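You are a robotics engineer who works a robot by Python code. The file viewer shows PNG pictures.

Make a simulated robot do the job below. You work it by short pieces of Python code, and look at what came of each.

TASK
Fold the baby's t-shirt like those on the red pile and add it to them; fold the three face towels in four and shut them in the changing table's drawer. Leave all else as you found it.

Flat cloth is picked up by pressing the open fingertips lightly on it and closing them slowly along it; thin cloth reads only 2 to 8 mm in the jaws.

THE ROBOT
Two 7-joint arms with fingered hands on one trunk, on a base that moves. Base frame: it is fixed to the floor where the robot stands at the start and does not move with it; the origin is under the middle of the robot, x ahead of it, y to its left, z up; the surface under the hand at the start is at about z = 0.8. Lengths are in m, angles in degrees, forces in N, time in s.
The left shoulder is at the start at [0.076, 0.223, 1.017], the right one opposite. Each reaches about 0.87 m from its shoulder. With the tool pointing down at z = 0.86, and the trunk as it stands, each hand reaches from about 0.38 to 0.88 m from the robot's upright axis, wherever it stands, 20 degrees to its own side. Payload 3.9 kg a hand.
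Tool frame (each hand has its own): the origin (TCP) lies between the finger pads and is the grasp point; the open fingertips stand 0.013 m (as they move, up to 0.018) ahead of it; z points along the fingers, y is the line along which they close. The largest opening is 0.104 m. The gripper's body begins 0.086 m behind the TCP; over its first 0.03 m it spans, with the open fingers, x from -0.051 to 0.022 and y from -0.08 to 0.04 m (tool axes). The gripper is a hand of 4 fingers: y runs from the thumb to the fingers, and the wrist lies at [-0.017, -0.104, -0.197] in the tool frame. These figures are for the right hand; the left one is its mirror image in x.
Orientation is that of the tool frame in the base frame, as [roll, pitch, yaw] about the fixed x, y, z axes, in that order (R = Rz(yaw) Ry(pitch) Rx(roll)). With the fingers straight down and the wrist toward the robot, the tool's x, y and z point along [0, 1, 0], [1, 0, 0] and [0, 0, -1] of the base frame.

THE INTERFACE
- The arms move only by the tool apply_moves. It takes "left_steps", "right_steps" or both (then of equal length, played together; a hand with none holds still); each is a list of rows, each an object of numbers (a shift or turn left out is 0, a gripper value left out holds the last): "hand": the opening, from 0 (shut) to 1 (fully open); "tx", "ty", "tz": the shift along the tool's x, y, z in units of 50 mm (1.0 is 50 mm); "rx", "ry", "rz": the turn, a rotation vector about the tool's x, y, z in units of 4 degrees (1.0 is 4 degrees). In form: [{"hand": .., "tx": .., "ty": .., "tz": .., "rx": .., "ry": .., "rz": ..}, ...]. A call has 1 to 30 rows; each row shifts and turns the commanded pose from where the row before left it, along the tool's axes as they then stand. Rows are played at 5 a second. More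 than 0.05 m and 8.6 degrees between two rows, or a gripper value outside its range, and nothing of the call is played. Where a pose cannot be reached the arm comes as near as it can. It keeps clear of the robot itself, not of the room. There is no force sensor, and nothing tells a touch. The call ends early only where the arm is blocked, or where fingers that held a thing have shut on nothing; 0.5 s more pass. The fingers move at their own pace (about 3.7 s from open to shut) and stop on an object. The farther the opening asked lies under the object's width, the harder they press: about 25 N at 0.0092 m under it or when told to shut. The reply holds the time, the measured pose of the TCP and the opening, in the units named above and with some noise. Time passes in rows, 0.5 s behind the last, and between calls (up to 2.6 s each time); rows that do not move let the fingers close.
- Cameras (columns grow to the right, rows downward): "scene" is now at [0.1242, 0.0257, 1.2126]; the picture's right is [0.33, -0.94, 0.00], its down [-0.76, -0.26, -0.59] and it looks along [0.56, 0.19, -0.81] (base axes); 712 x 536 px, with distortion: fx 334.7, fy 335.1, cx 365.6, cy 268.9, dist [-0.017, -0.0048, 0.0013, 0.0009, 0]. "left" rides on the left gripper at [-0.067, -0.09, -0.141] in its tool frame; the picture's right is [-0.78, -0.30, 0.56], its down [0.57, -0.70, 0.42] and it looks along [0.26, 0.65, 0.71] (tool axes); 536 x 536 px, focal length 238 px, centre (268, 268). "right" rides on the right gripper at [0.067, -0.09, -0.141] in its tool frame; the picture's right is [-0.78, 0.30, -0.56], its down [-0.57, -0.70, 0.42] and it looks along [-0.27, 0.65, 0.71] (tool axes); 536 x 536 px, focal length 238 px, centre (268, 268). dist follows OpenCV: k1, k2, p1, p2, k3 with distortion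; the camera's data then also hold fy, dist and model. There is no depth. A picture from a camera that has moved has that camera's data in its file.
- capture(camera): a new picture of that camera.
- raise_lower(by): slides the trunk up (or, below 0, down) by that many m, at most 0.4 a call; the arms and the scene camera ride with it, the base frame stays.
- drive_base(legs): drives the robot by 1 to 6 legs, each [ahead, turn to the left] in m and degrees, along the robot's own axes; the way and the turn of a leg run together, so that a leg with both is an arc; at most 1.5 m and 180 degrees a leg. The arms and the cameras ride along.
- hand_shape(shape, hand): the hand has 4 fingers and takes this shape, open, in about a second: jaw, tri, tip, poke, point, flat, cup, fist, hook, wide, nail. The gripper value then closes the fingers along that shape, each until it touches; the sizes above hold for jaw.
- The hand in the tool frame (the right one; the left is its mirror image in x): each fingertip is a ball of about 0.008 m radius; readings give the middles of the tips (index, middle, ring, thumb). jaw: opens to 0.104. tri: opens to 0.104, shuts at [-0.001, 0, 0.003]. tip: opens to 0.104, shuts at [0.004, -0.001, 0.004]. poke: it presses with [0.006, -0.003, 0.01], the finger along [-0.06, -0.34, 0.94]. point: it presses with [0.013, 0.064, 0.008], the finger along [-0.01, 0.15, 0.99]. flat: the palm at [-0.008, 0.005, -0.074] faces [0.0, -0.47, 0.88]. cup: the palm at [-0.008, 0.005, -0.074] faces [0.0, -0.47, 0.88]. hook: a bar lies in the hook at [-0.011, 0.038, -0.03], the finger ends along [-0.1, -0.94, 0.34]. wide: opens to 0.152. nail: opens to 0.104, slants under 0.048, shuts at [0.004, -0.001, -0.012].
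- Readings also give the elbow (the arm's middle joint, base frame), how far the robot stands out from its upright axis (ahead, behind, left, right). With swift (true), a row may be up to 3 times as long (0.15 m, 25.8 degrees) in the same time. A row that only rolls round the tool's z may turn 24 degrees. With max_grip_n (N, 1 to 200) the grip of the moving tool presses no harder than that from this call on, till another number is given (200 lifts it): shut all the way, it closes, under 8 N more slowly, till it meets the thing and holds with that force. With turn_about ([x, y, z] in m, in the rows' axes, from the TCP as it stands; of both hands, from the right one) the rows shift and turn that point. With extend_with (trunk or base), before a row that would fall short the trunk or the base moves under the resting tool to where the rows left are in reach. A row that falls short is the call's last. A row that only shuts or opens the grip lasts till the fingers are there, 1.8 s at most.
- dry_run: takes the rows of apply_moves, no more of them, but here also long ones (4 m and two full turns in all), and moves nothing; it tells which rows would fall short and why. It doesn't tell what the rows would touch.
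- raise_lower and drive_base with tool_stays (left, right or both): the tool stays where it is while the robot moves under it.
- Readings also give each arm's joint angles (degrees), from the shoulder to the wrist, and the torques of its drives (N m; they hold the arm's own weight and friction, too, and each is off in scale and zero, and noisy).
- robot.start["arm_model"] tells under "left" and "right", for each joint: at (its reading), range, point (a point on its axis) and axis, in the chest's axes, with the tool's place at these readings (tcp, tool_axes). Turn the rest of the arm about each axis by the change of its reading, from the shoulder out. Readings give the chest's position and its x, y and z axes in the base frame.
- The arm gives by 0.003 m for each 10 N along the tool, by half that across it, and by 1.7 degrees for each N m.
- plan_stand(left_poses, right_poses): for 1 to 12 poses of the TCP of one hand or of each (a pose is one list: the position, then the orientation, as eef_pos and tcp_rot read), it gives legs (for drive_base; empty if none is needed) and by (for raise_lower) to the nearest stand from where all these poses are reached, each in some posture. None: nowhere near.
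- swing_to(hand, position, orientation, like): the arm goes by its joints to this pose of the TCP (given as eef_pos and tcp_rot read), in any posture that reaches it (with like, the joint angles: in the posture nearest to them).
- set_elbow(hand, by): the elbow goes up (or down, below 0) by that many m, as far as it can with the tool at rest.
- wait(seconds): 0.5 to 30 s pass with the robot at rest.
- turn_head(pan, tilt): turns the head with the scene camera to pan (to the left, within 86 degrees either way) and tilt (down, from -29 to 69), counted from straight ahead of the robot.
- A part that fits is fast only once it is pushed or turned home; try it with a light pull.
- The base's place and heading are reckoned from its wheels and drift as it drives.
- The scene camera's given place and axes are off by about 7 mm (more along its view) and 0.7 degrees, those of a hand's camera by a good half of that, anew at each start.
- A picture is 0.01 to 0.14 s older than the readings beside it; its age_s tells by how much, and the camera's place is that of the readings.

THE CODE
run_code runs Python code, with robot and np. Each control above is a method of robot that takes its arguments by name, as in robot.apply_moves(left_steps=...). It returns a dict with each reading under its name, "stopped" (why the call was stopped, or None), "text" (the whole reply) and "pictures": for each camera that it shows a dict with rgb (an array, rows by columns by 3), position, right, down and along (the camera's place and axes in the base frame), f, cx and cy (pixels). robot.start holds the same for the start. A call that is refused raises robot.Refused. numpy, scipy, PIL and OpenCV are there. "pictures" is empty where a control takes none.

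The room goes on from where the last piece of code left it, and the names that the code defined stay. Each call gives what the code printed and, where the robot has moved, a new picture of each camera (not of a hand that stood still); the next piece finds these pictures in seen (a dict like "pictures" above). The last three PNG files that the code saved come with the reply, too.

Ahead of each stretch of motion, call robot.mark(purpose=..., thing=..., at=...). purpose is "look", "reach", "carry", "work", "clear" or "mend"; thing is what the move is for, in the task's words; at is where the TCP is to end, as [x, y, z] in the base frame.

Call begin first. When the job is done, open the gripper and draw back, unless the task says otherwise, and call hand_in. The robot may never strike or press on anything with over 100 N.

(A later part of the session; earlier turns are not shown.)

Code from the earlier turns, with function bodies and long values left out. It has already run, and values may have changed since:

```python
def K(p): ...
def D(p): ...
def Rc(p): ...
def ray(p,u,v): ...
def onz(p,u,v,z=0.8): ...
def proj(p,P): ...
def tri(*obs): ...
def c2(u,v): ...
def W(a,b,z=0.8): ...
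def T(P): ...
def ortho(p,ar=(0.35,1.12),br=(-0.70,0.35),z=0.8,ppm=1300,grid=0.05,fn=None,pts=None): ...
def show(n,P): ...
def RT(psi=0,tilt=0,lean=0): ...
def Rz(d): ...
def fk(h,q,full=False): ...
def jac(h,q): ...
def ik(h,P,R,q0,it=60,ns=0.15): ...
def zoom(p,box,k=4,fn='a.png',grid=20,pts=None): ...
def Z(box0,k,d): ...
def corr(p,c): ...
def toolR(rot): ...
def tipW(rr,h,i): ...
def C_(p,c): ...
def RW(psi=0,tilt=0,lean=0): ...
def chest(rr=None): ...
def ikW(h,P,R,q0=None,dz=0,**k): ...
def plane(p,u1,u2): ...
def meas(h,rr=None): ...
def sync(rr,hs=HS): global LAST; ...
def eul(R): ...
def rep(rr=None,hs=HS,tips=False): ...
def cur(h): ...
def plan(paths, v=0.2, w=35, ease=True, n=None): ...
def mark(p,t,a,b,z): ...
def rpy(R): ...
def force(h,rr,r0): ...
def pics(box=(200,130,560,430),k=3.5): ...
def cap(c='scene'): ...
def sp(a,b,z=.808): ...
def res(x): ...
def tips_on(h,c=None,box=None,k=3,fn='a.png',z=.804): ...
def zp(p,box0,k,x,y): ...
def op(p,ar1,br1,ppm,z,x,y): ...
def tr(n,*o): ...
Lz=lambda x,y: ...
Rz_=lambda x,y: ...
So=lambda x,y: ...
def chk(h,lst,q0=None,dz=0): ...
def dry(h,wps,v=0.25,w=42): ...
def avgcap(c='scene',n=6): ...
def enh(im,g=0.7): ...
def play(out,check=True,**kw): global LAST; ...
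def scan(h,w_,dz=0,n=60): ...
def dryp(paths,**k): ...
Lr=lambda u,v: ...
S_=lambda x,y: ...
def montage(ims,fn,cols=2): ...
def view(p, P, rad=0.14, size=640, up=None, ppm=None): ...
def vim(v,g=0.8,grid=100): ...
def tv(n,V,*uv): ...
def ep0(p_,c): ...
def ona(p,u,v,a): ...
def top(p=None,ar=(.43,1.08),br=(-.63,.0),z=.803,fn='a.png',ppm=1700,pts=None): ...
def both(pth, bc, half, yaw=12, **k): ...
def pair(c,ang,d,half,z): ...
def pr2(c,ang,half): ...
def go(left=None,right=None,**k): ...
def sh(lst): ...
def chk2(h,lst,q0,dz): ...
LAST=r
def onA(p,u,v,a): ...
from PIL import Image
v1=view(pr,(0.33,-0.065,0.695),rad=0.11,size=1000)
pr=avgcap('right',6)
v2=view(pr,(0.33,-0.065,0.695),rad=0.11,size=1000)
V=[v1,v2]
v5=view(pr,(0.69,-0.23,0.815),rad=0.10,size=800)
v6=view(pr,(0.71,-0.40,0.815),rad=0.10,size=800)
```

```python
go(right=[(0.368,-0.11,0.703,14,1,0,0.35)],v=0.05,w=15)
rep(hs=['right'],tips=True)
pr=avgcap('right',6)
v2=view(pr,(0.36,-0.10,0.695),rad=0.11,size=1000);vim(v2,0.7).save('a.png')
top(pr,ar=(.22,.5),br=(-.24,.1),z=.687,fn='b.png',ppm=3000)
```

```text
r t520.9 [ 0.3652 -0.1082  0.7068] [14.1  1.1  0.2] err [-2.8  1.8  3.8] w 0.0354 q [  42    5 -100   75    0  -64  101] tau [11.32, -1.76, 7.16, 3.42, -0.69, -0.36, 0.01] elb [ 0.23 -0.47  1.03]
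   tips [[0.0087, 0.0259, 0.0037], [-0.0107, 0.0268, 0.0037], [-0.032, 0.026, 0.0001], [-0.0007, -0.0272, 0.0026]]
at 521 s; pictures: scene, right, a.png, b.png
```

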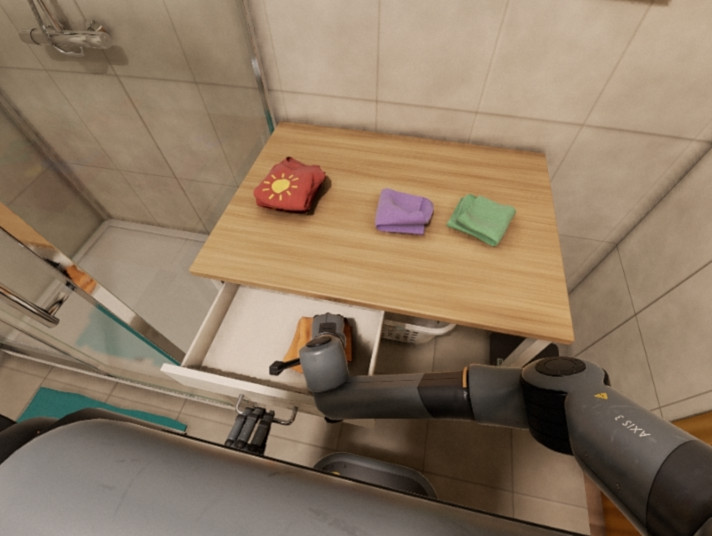

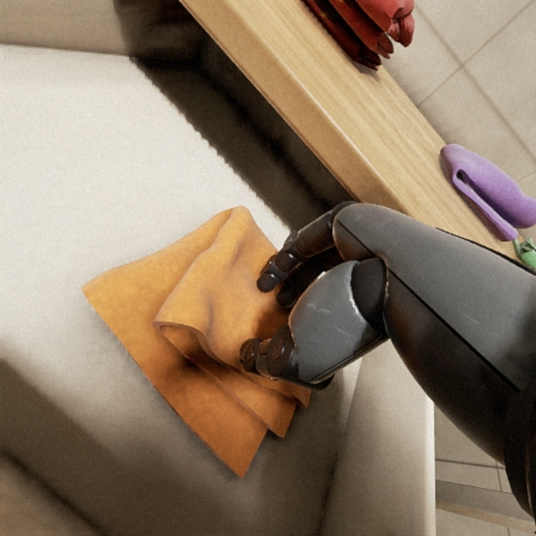

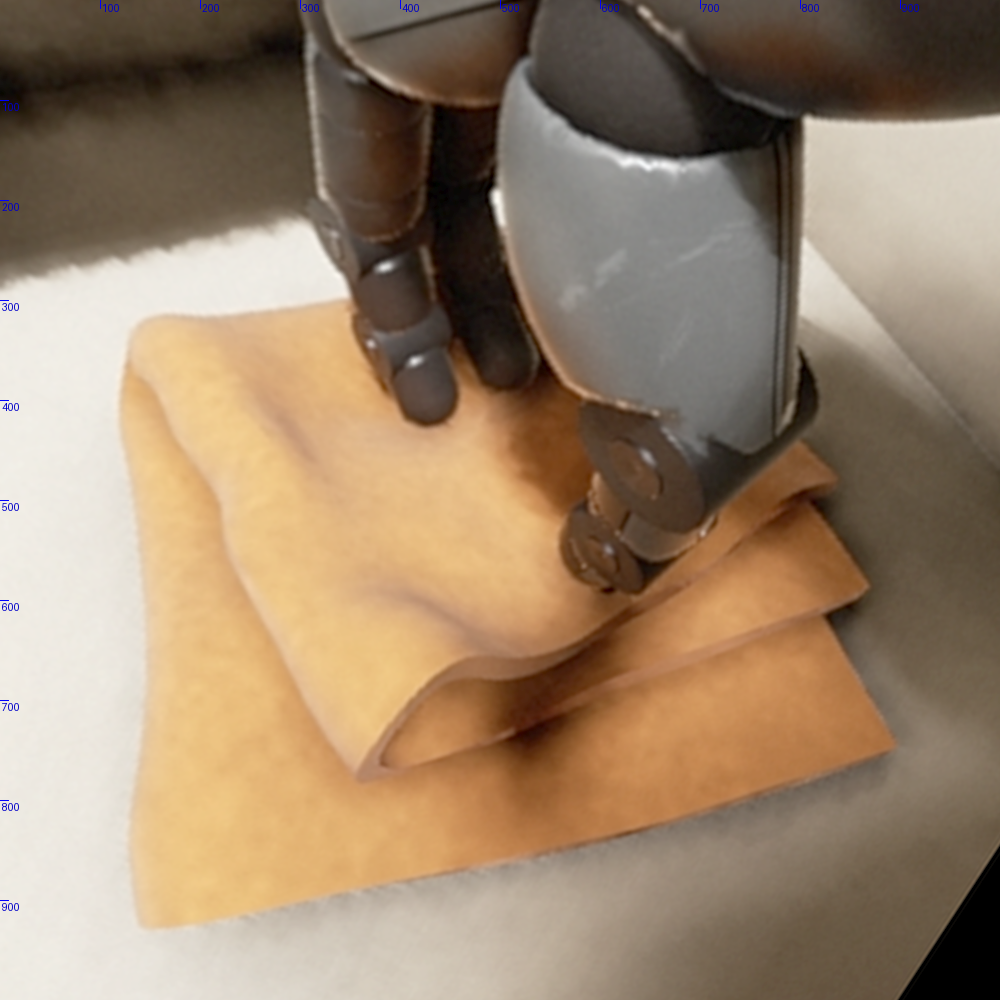

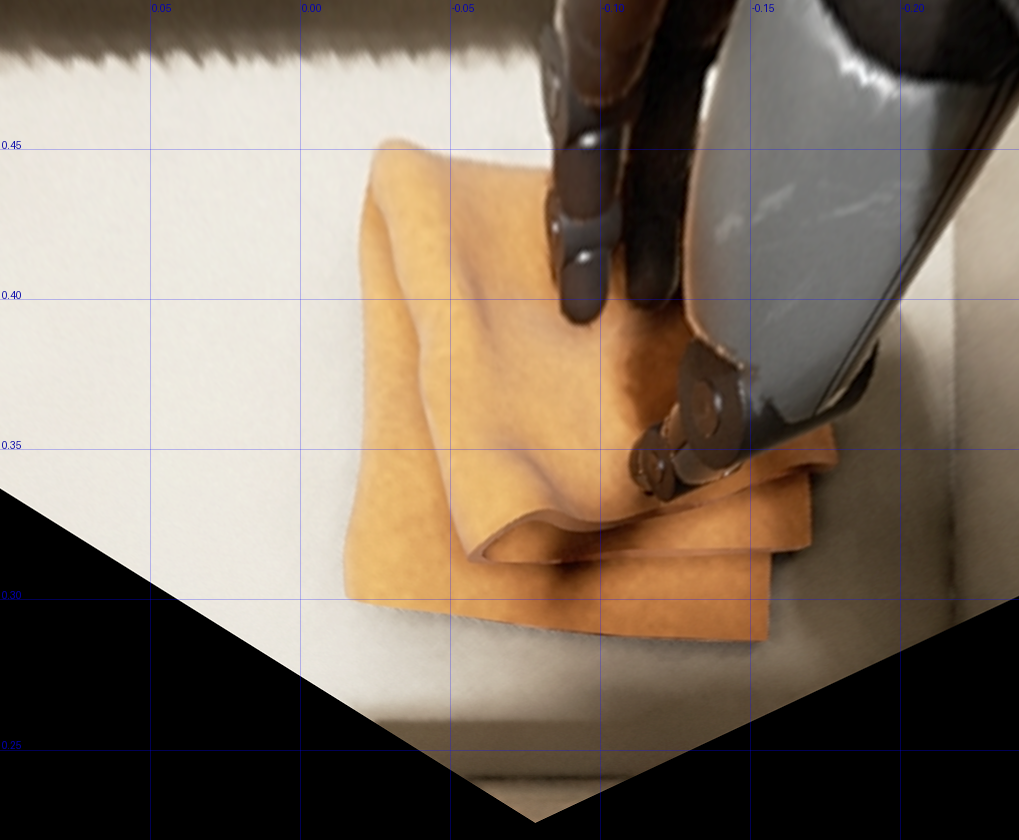

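```python
mark('mend','orange face towel',0.333,-0.102,0.703)
go(right=[(0.366,-0.11,0.722,14,2,0,0.36),(0.340,-0.103,0.724,10,6,0,0.42),(0.333,-0.102,0.7035,8,8,0,0.42)],v=0.06,w=25)
rep(hs=['right'],tips=True)
print([T(tipW(LAST,'right',i)).round(4) for i in range(4)])
pr=avgcap('right',6)
v2=view(pr,(0.345,-0.10,0.695),rad=0.10,size=1000);vim(v2,0.7).save('a.png')
top(pr,ar=(.22,.5),br=(-.24,.1),z=.687,fn='b.png',ppm=3000)
```

```text
r t522.7 [ 0.331  -0.1012  0.7055] [8.  8.1 0.2] err [-2.   0.8  2. ] w 0.0429 q [  38    2 -104   73  -10  -73  111] tau [9.81, -4.49, 6.88, 5.24, -1.33, -0.26, 0.08] elb [ 0.2  -0.46  1.02]
   tips [[0.0097, 0.0306, 0.004], [-0.011, 0.0299, 0.0036], [-0.0319, 0.0298, 0.0008], [-0.0002, -0.0295, 0.0028]]
[array([ 0.3602, -0.0873,  0.7059]), array([ 0.3623, -0.1079,  0.7061]), array([ 0.3648, -0.1287,  0.7088]), array([ 0.3025, -0.1054,  0.6986])]
at 523 s; pictures: scene, right, a.png, b.png
```

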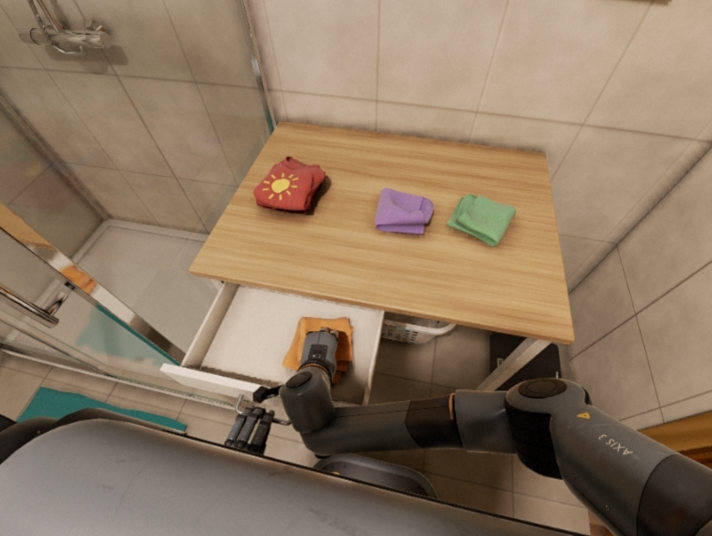

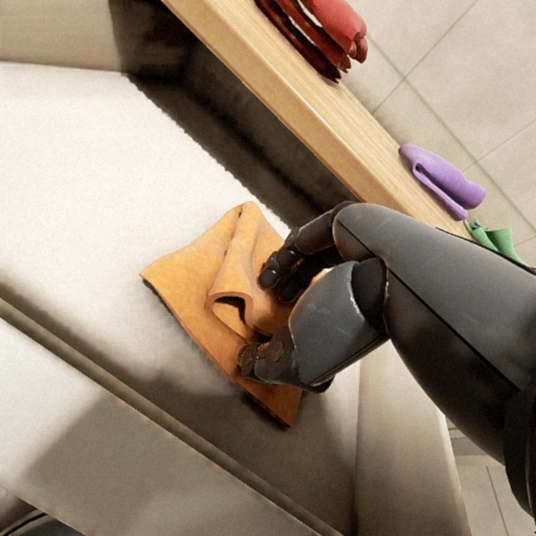

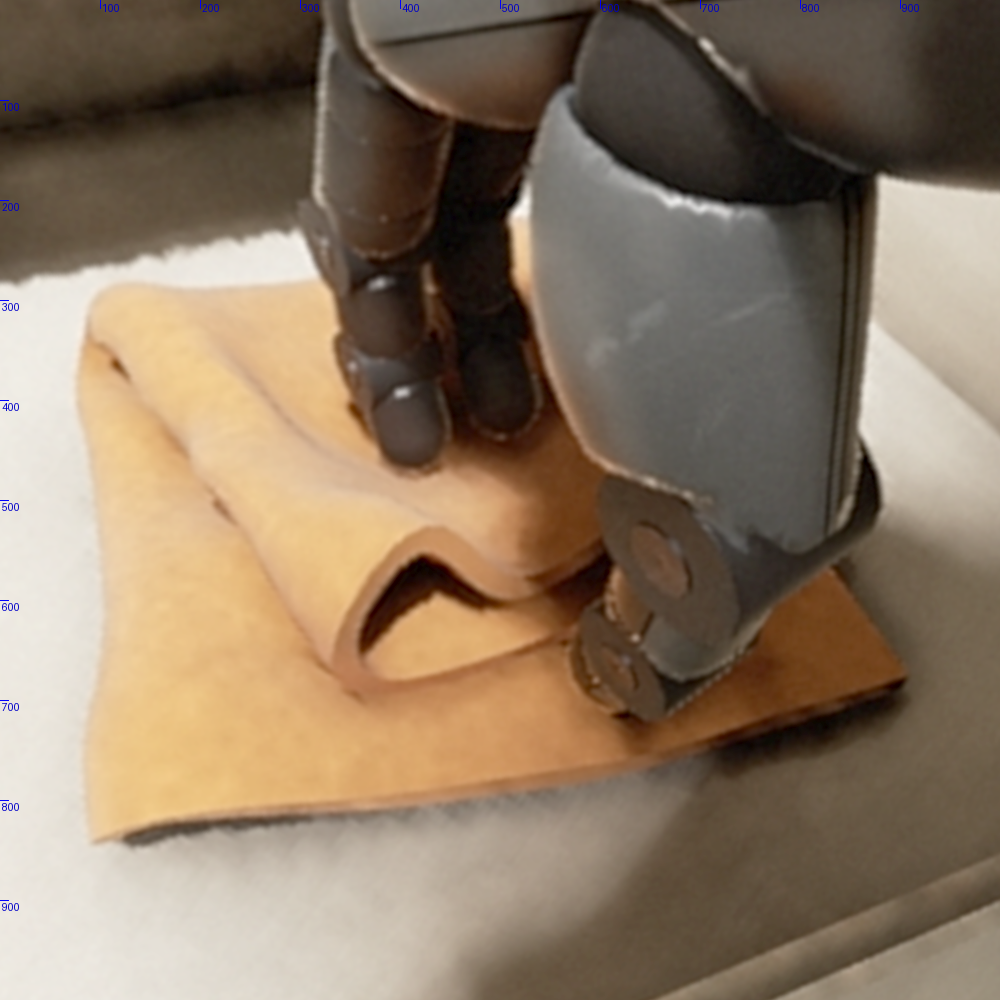

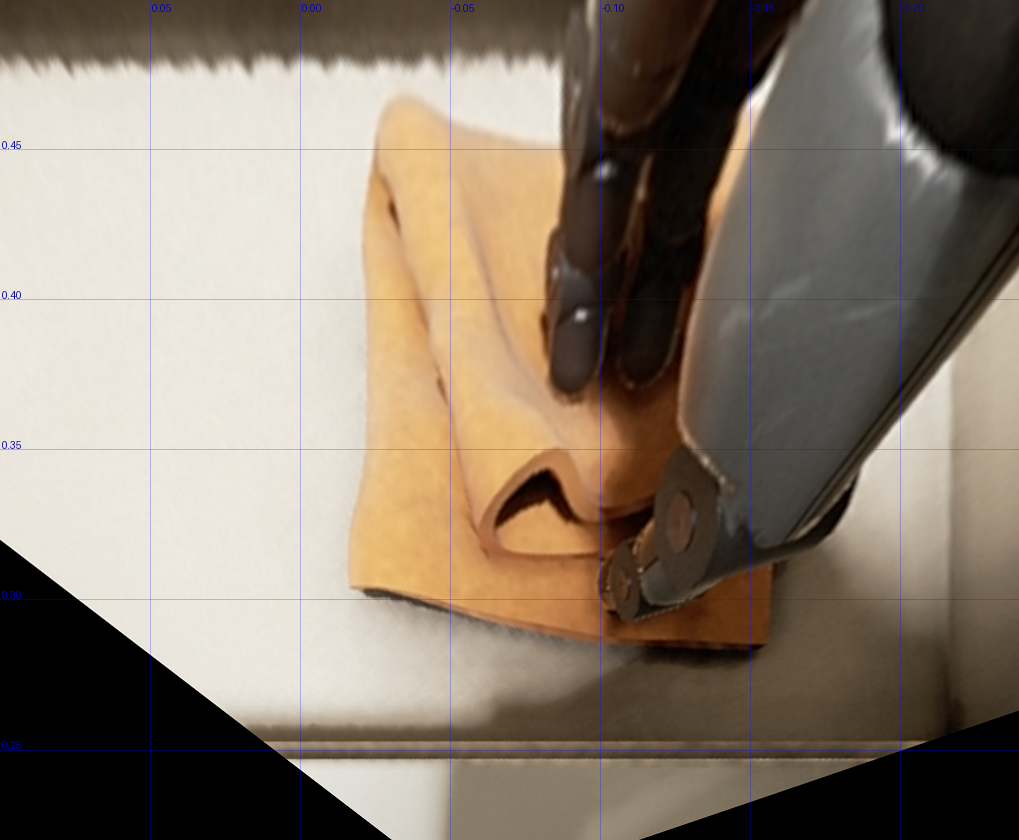

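```python
go(right=[(0.335,-0.102,0.7025,8,6,0,0.0)],n=9,ease=False,max_grip_n=20)
rep(hs=['right'],tips=True)
pr=avgcap('right',6)
v2=view(pr,(0.345,-0.10,0.695),rad=0.10,size=1000);vim(v2,0.7).save('a.png')
top(pr,ar=(.22,.5),br=(-.24,.1),z=.687,fn='b.png',ppm=3000)
```

```text
r t525.0 [ 0.3329 -0.1008  0.7053] [8.1 6.2 0.1] err [-2.1  1.2  2.8] w 0.0123 q [  38    2 -103   74   -8  -73  110] tau [8.27, -4.8, 6.6, 4.62, -0.91, -0.1, 0.1] elb [ 0.21 -0.46  1.02]
   tips [[0.0083, 0.014, 0.0043], [-0.0102, 0.0139, 0.0027], [-0.0308, 0.0108, -0.0001], [0.0011, -0.0052, -0.0003]]
at 525 s; pictures: scene, right, a.png, b.png
```

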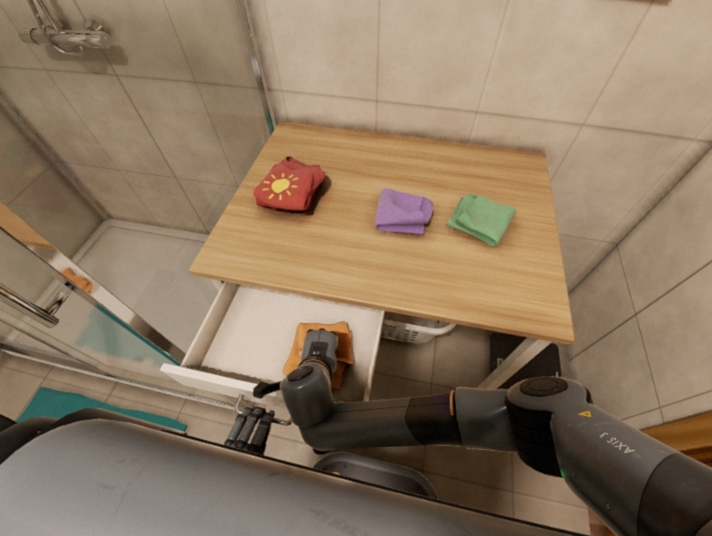

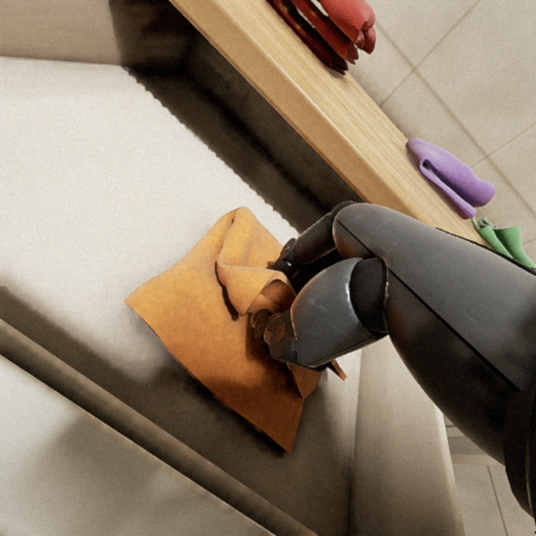

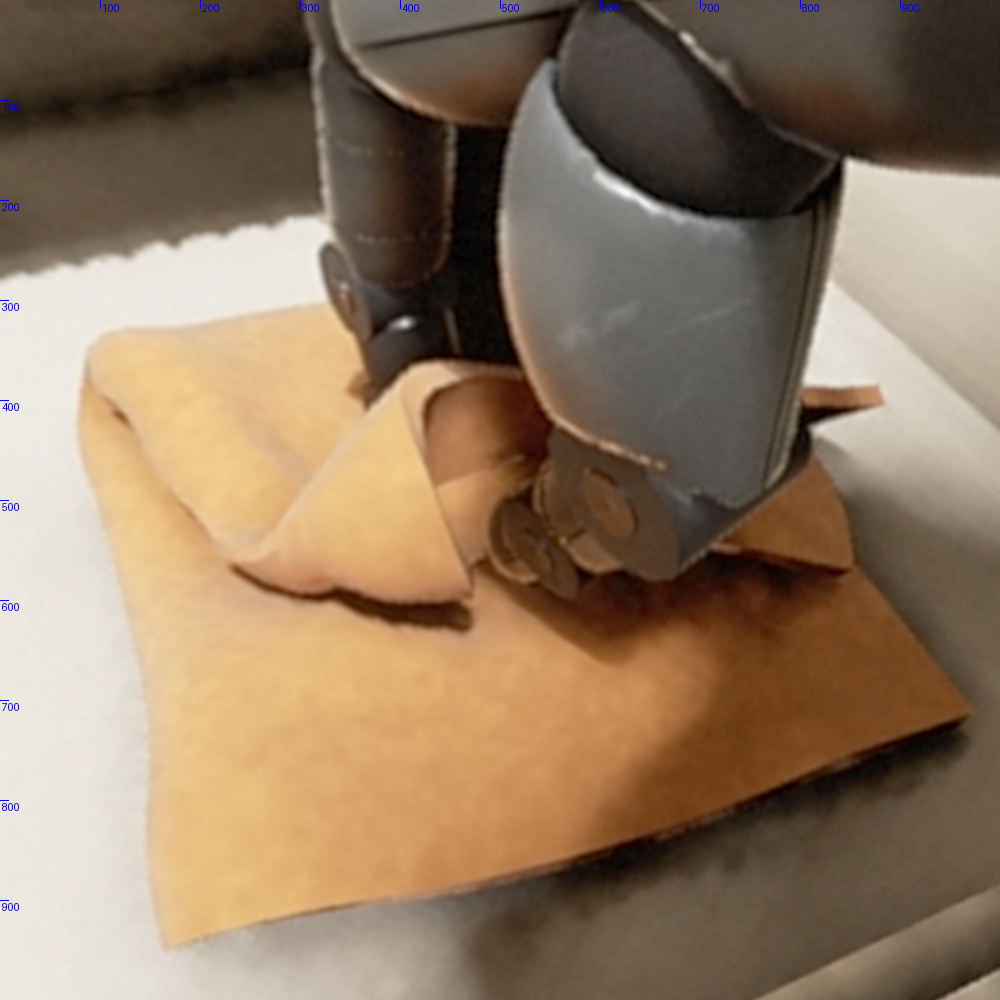

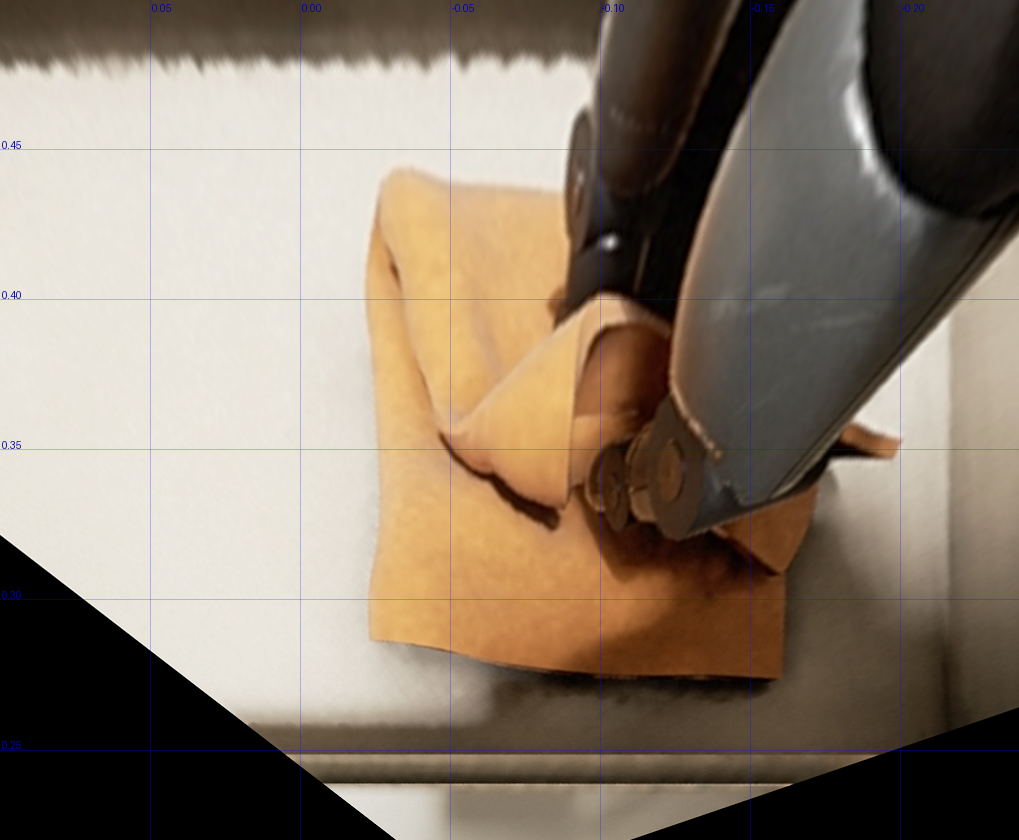

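```python
mark('mend','orange face towel',0.312,-0.078,0.712)
go(right=[(0.332,-0.098,0.718,6,6,0,0.0),(0.311,-0.077,0.714,-4,5,0,0.0)],v=0.04,w=15)
rep(hs=['right'],tips=True)
pr=avgcap('right',6)
v2=view(pr,(0.335,-0.09,0.695),rad=0.10,size=1000);vim(v2,0.7).save('a.png')
top(pr,ar=(.22,.5),br=(-.24,.1),z=.687,fn='b.png',ppm=3000)
```

```text
r t526.9 [ 0.3088 -0.0764  0.7155] [-4.2  5.3 -0. ] err [-2.2  0.6  1.5] w 0.0096 q [  35   -8 -103   67   -4  -83  116] tau [8.32, -7.48, 7.45, 5.03, -1.68, -0.43, 0.21] elb [ 0.18 -0.41  1.02]
   tips [[0.0083, 0.014, 0.0043], [-0.0103, 0.0141, 0.0035], [-0.0304, 0.0082, 0.0002], [0.0, -0.0049, 0.0001]]
at 527 s; pictures: scene, right, a.png, b.png
```

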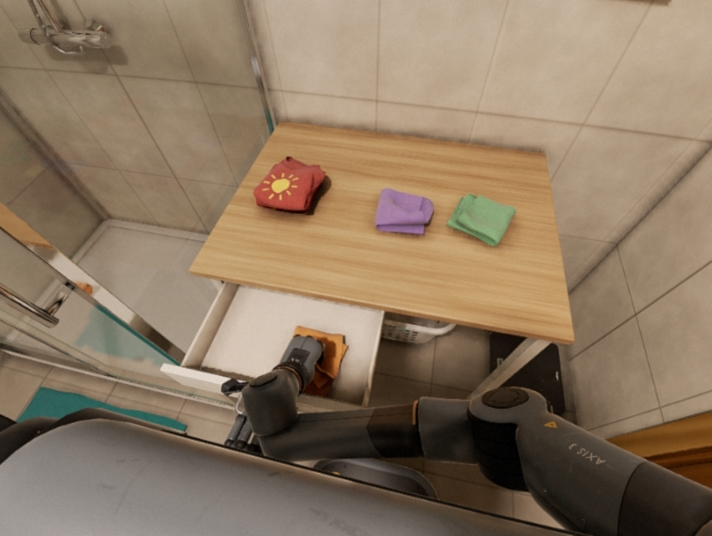

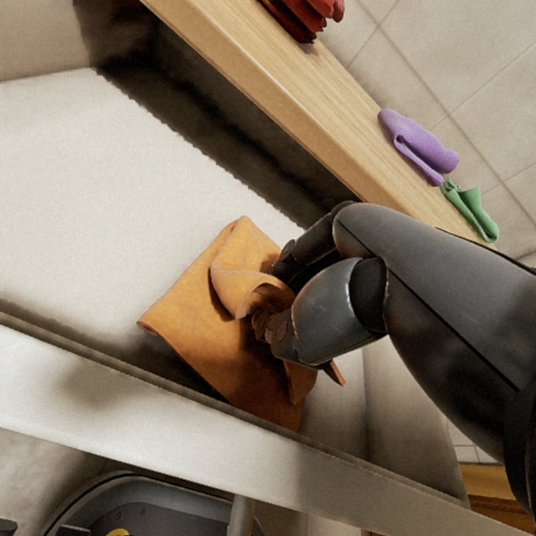

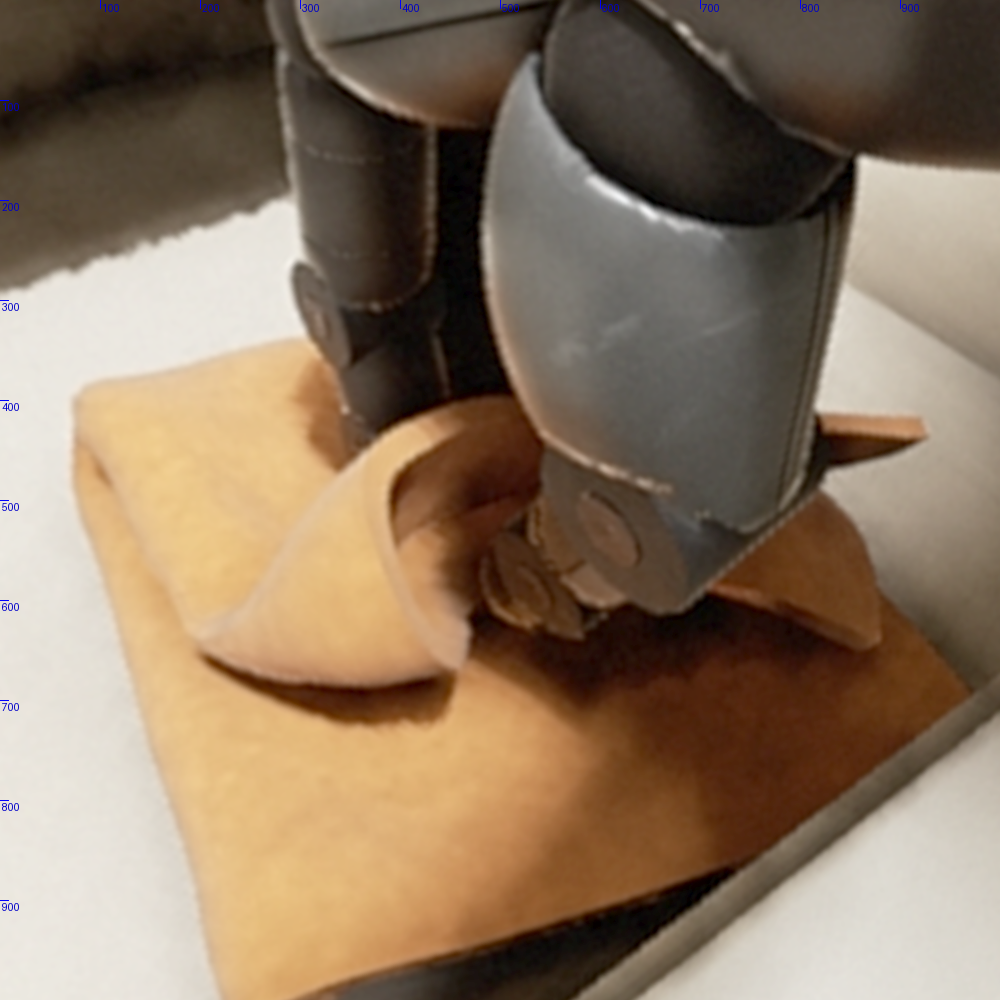

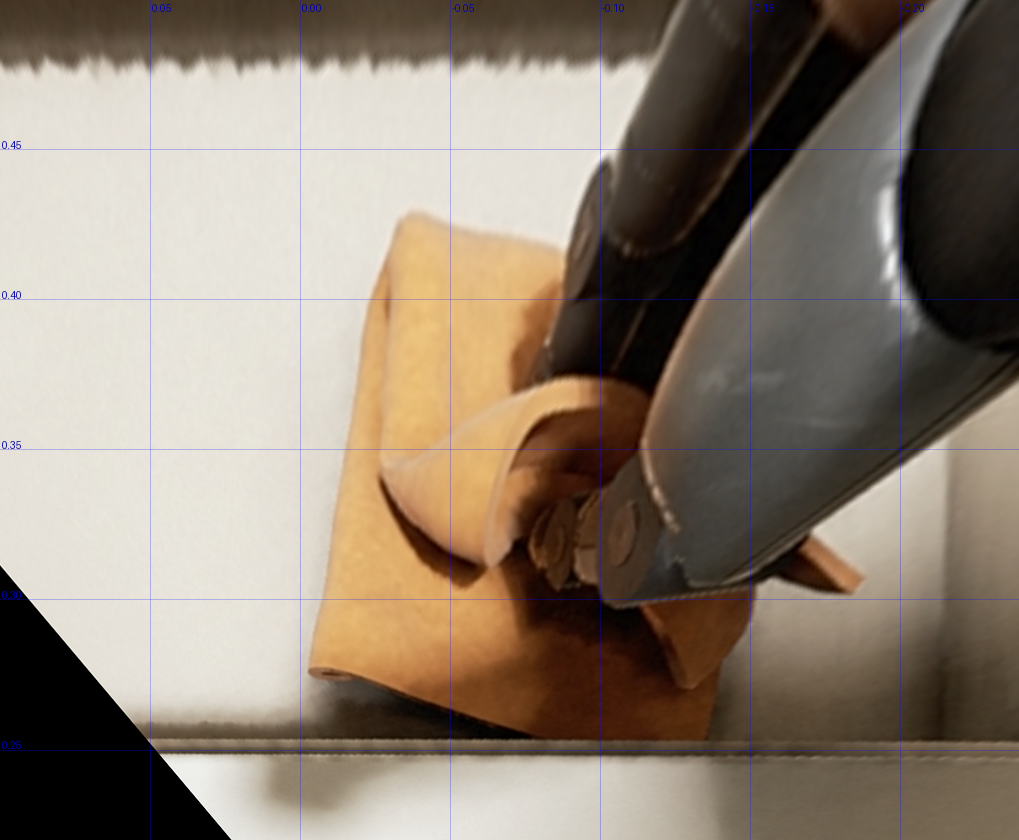

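```python
mark('mend','orange face towel',0.364,-0.112,0.752)
go(right=[(0.313,-0.078,0.7045,-4,5,0,0.0)],n=2)
go(right=[(0.358,-0.108,0.7045,8,5,0,0.0)],v=0.06,w=18)
rep(hs=['right'])
pr=avgcap('right',4);im1=enh(ortho(pr,ar=(.22,.5),br=(-.24,.04),z=.687,ppm=2500),.85)
go(right=[(0.364,-0.108,0.752,8,8,0,0.0)],v=0.05)
rep(hs=['right'],tips=True)
pr=avgcap('right',6)
v2=view(pr,(0.365,-0.10,0.71),rad=0.11,size=1000);vim(v2,0.7).save('a.png')
im2=enh(ortho(pr,ar=(.22,.5),br=(-.24,.04),z=.687,ppm=2500),.85);montage([im1,im2],'b.png')
```

```text
r t529.3 [ 0.3565 -0.1073  0.7075] [ 8.1  5.4 -0.1] err [-1.5  0.7  3. ] w 0.0096 q [  42    3 -104   74   -4  -71  110] tau [11.69, -3.4, 8.11, 3.84, -1.21, -0.24, 0.14] elb [ 0.22 -0.46  1.03]
r t530.8 [ 0.3623 -0.1076  0.7539] [7.9 7.9 0.1] err [-1.7  0.4  1.9] w 0.0087 q [  45    6 -102   83   -4  -77  108] tau [12.84, -3.84, 9.3, 4.97, -1.74, -0.25, 0.12] elb [ 0.24 -0.47  1.04]
   tips [[0.0082, 0.0126, 0.0046], [-0.0109, 0.0136, 0.0039], [-0.0308, 0.0082, -0.0001], [0.0005, -0.0049, -0.001]]
at 531 s; pictures: scene, right, a.png, b.png
```

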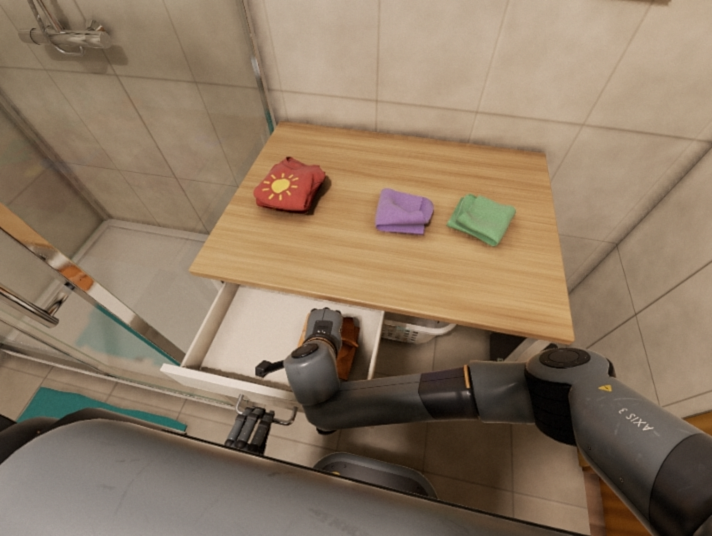

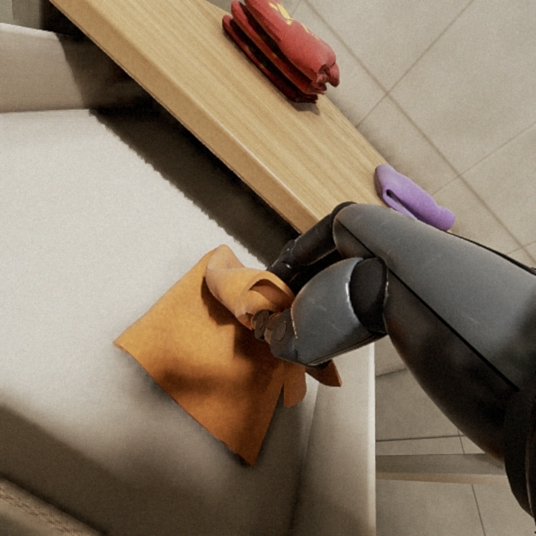

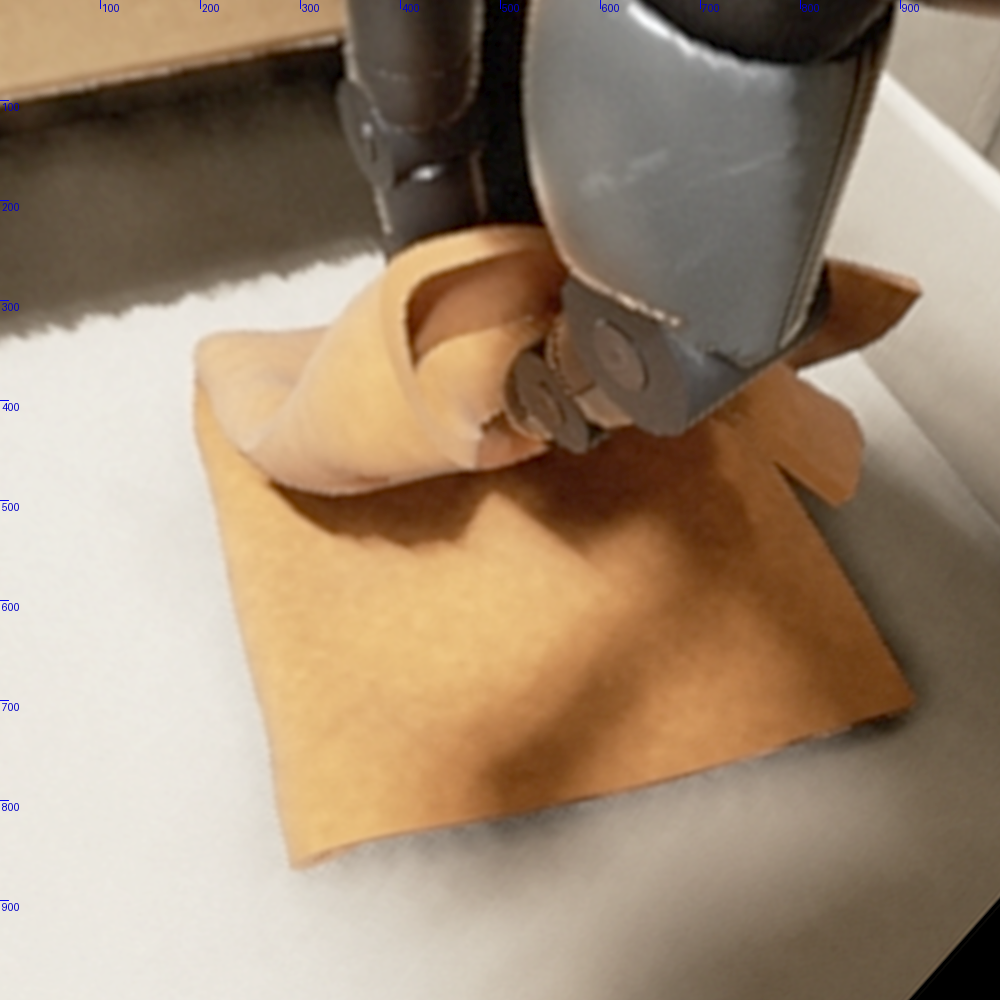

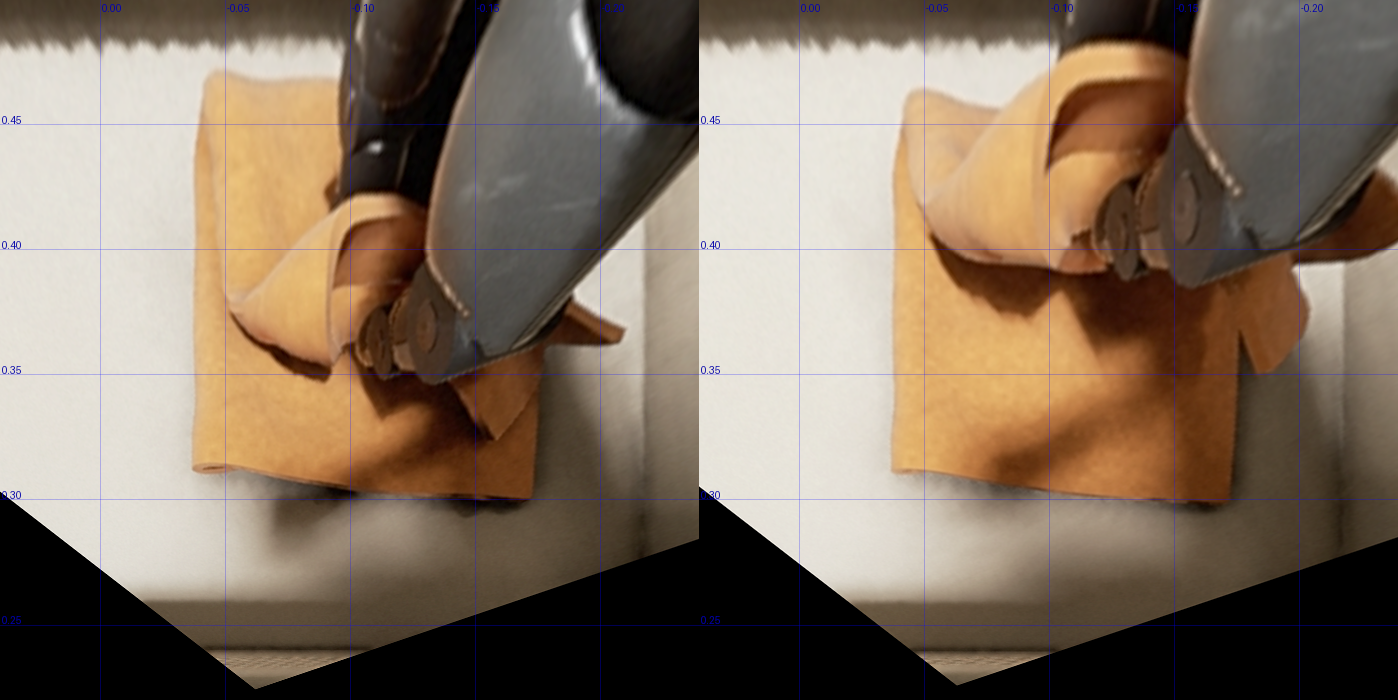

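```python
mark('mend','orange face towel',0.335,-0.091,0.712)
go(right=[(0.348,-0.099,0.752,1,8,0,0.0),(0.335,-0.091,0.738,-5,8,0,0.0)],v=0.035,w=12)
rep(hs=['right'],tips=True)
pr=avgcap('right',6)
v2=view(pr,(0.355,-0.10,0.70),rad=0.11,size=1000);vim(v2,0.7).save('a.png')
im3=enh(ortho(pr,ar=(.22,.5),br=(-.24,.04),z=.687,ppm=2500),.85);montage([im2,im3],'b.png')
```

```text
r t532.5 [ 0.3328 -0.0905  0.7396] [-4.8  7.9  0.2] err [-2.2  0.5  1.6] w 0.0084 q [  39   -4 -102   73   -4  -86  116] tau [10.59, -6.21, 7.8, 5.05, -1.87, -0.37, 0.21] elb [ 0.2  -0.43  1.02]
   tips [[0.0082, 0.0126, 0.0046], [-0.0109, 0.0136, 0.0039], [-0.0308, 0.0082, -0.0001], [0.0008, -0.0048, 0.0001]]
at 533 s; pictures: scene, right, a.png, b.png
```

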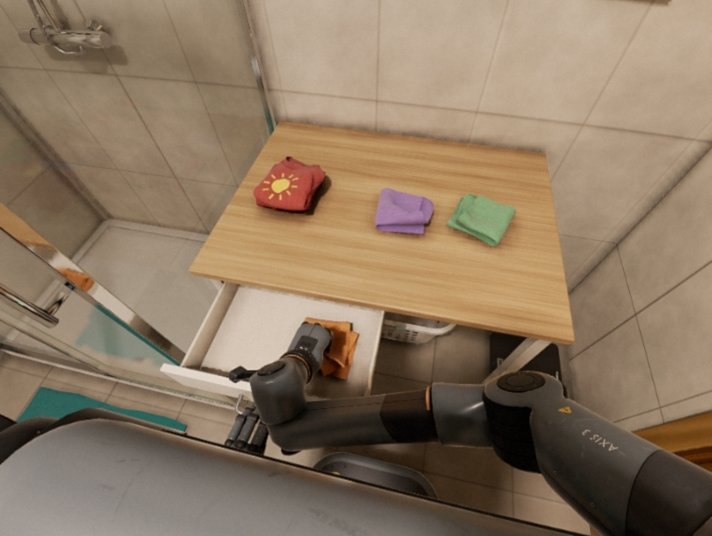

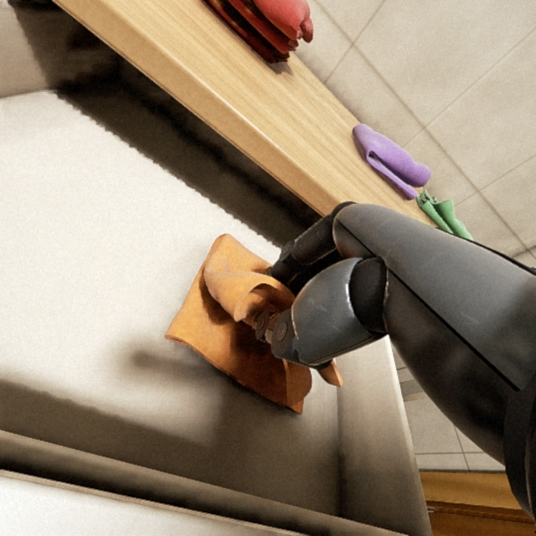

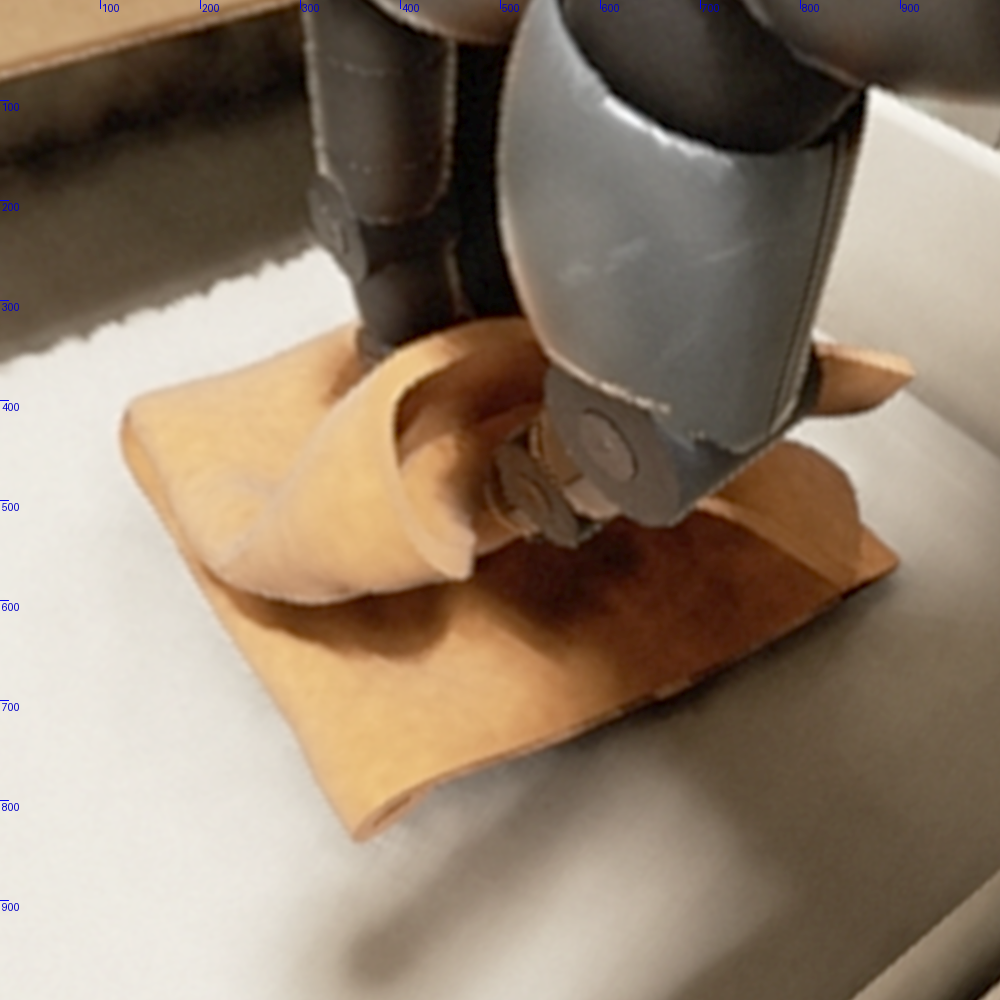

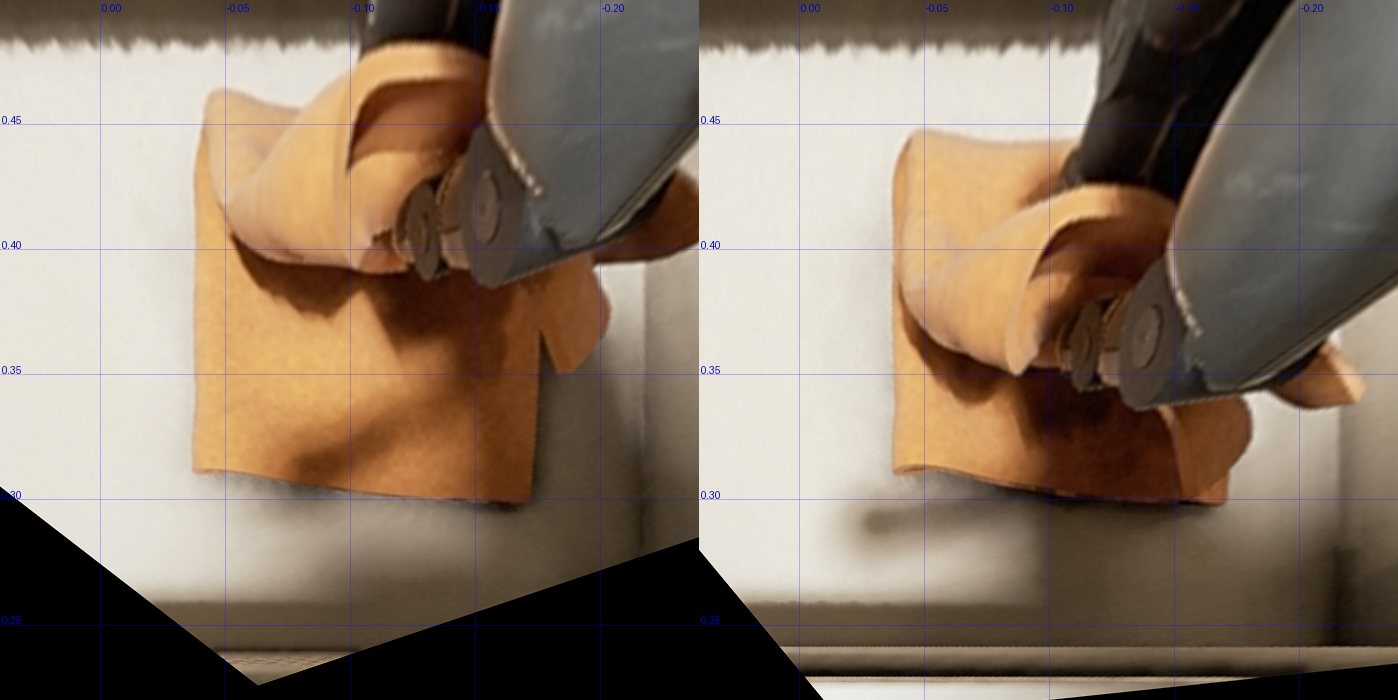

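```python
go(right=[(0.334,-0.090,0.7085,-5,6,0,0.0)],v=0.05,n=4)
go(right=[(0.316,-0.0885,0.7075,-5,3,0,0.48)],n=7,ease=False)
rep(hs=['right'],tips=True)
pr=avgcap('right',6)
v2=view(pr,(0.355,-0.10,0.70),rad=0.11,size=1000);vim(v2,0.7).save('a.png')
im4=enh(ortho(pr,ar=(.22,.5),br=(-.24,.04),z=.687,ppm=2500),.85);montage([im3,im4],'b.png')
```

```text
r t535.8 [ 0.314 -0.088  0.709] [-4.8  3.2  0.2] err [-2.   0.5  1.5] w 0.0495 q [  37   -6 -103   69   -1  -82  117] tau [8.99, -6.88, 7.31, 4.67, -1.68, -0.32, 0.19] elb [ 0.19 -0.42  1.02]
   tips [[0.01, 0.0335, 0.0034], [-0.0114, 0.0365, 0.0039], [-0.0316, 0.0333, -0.0005], [0.0003, -0.0328, 0.0032]]
at 536 s; pictures: scene, right, a.png, b.png
```

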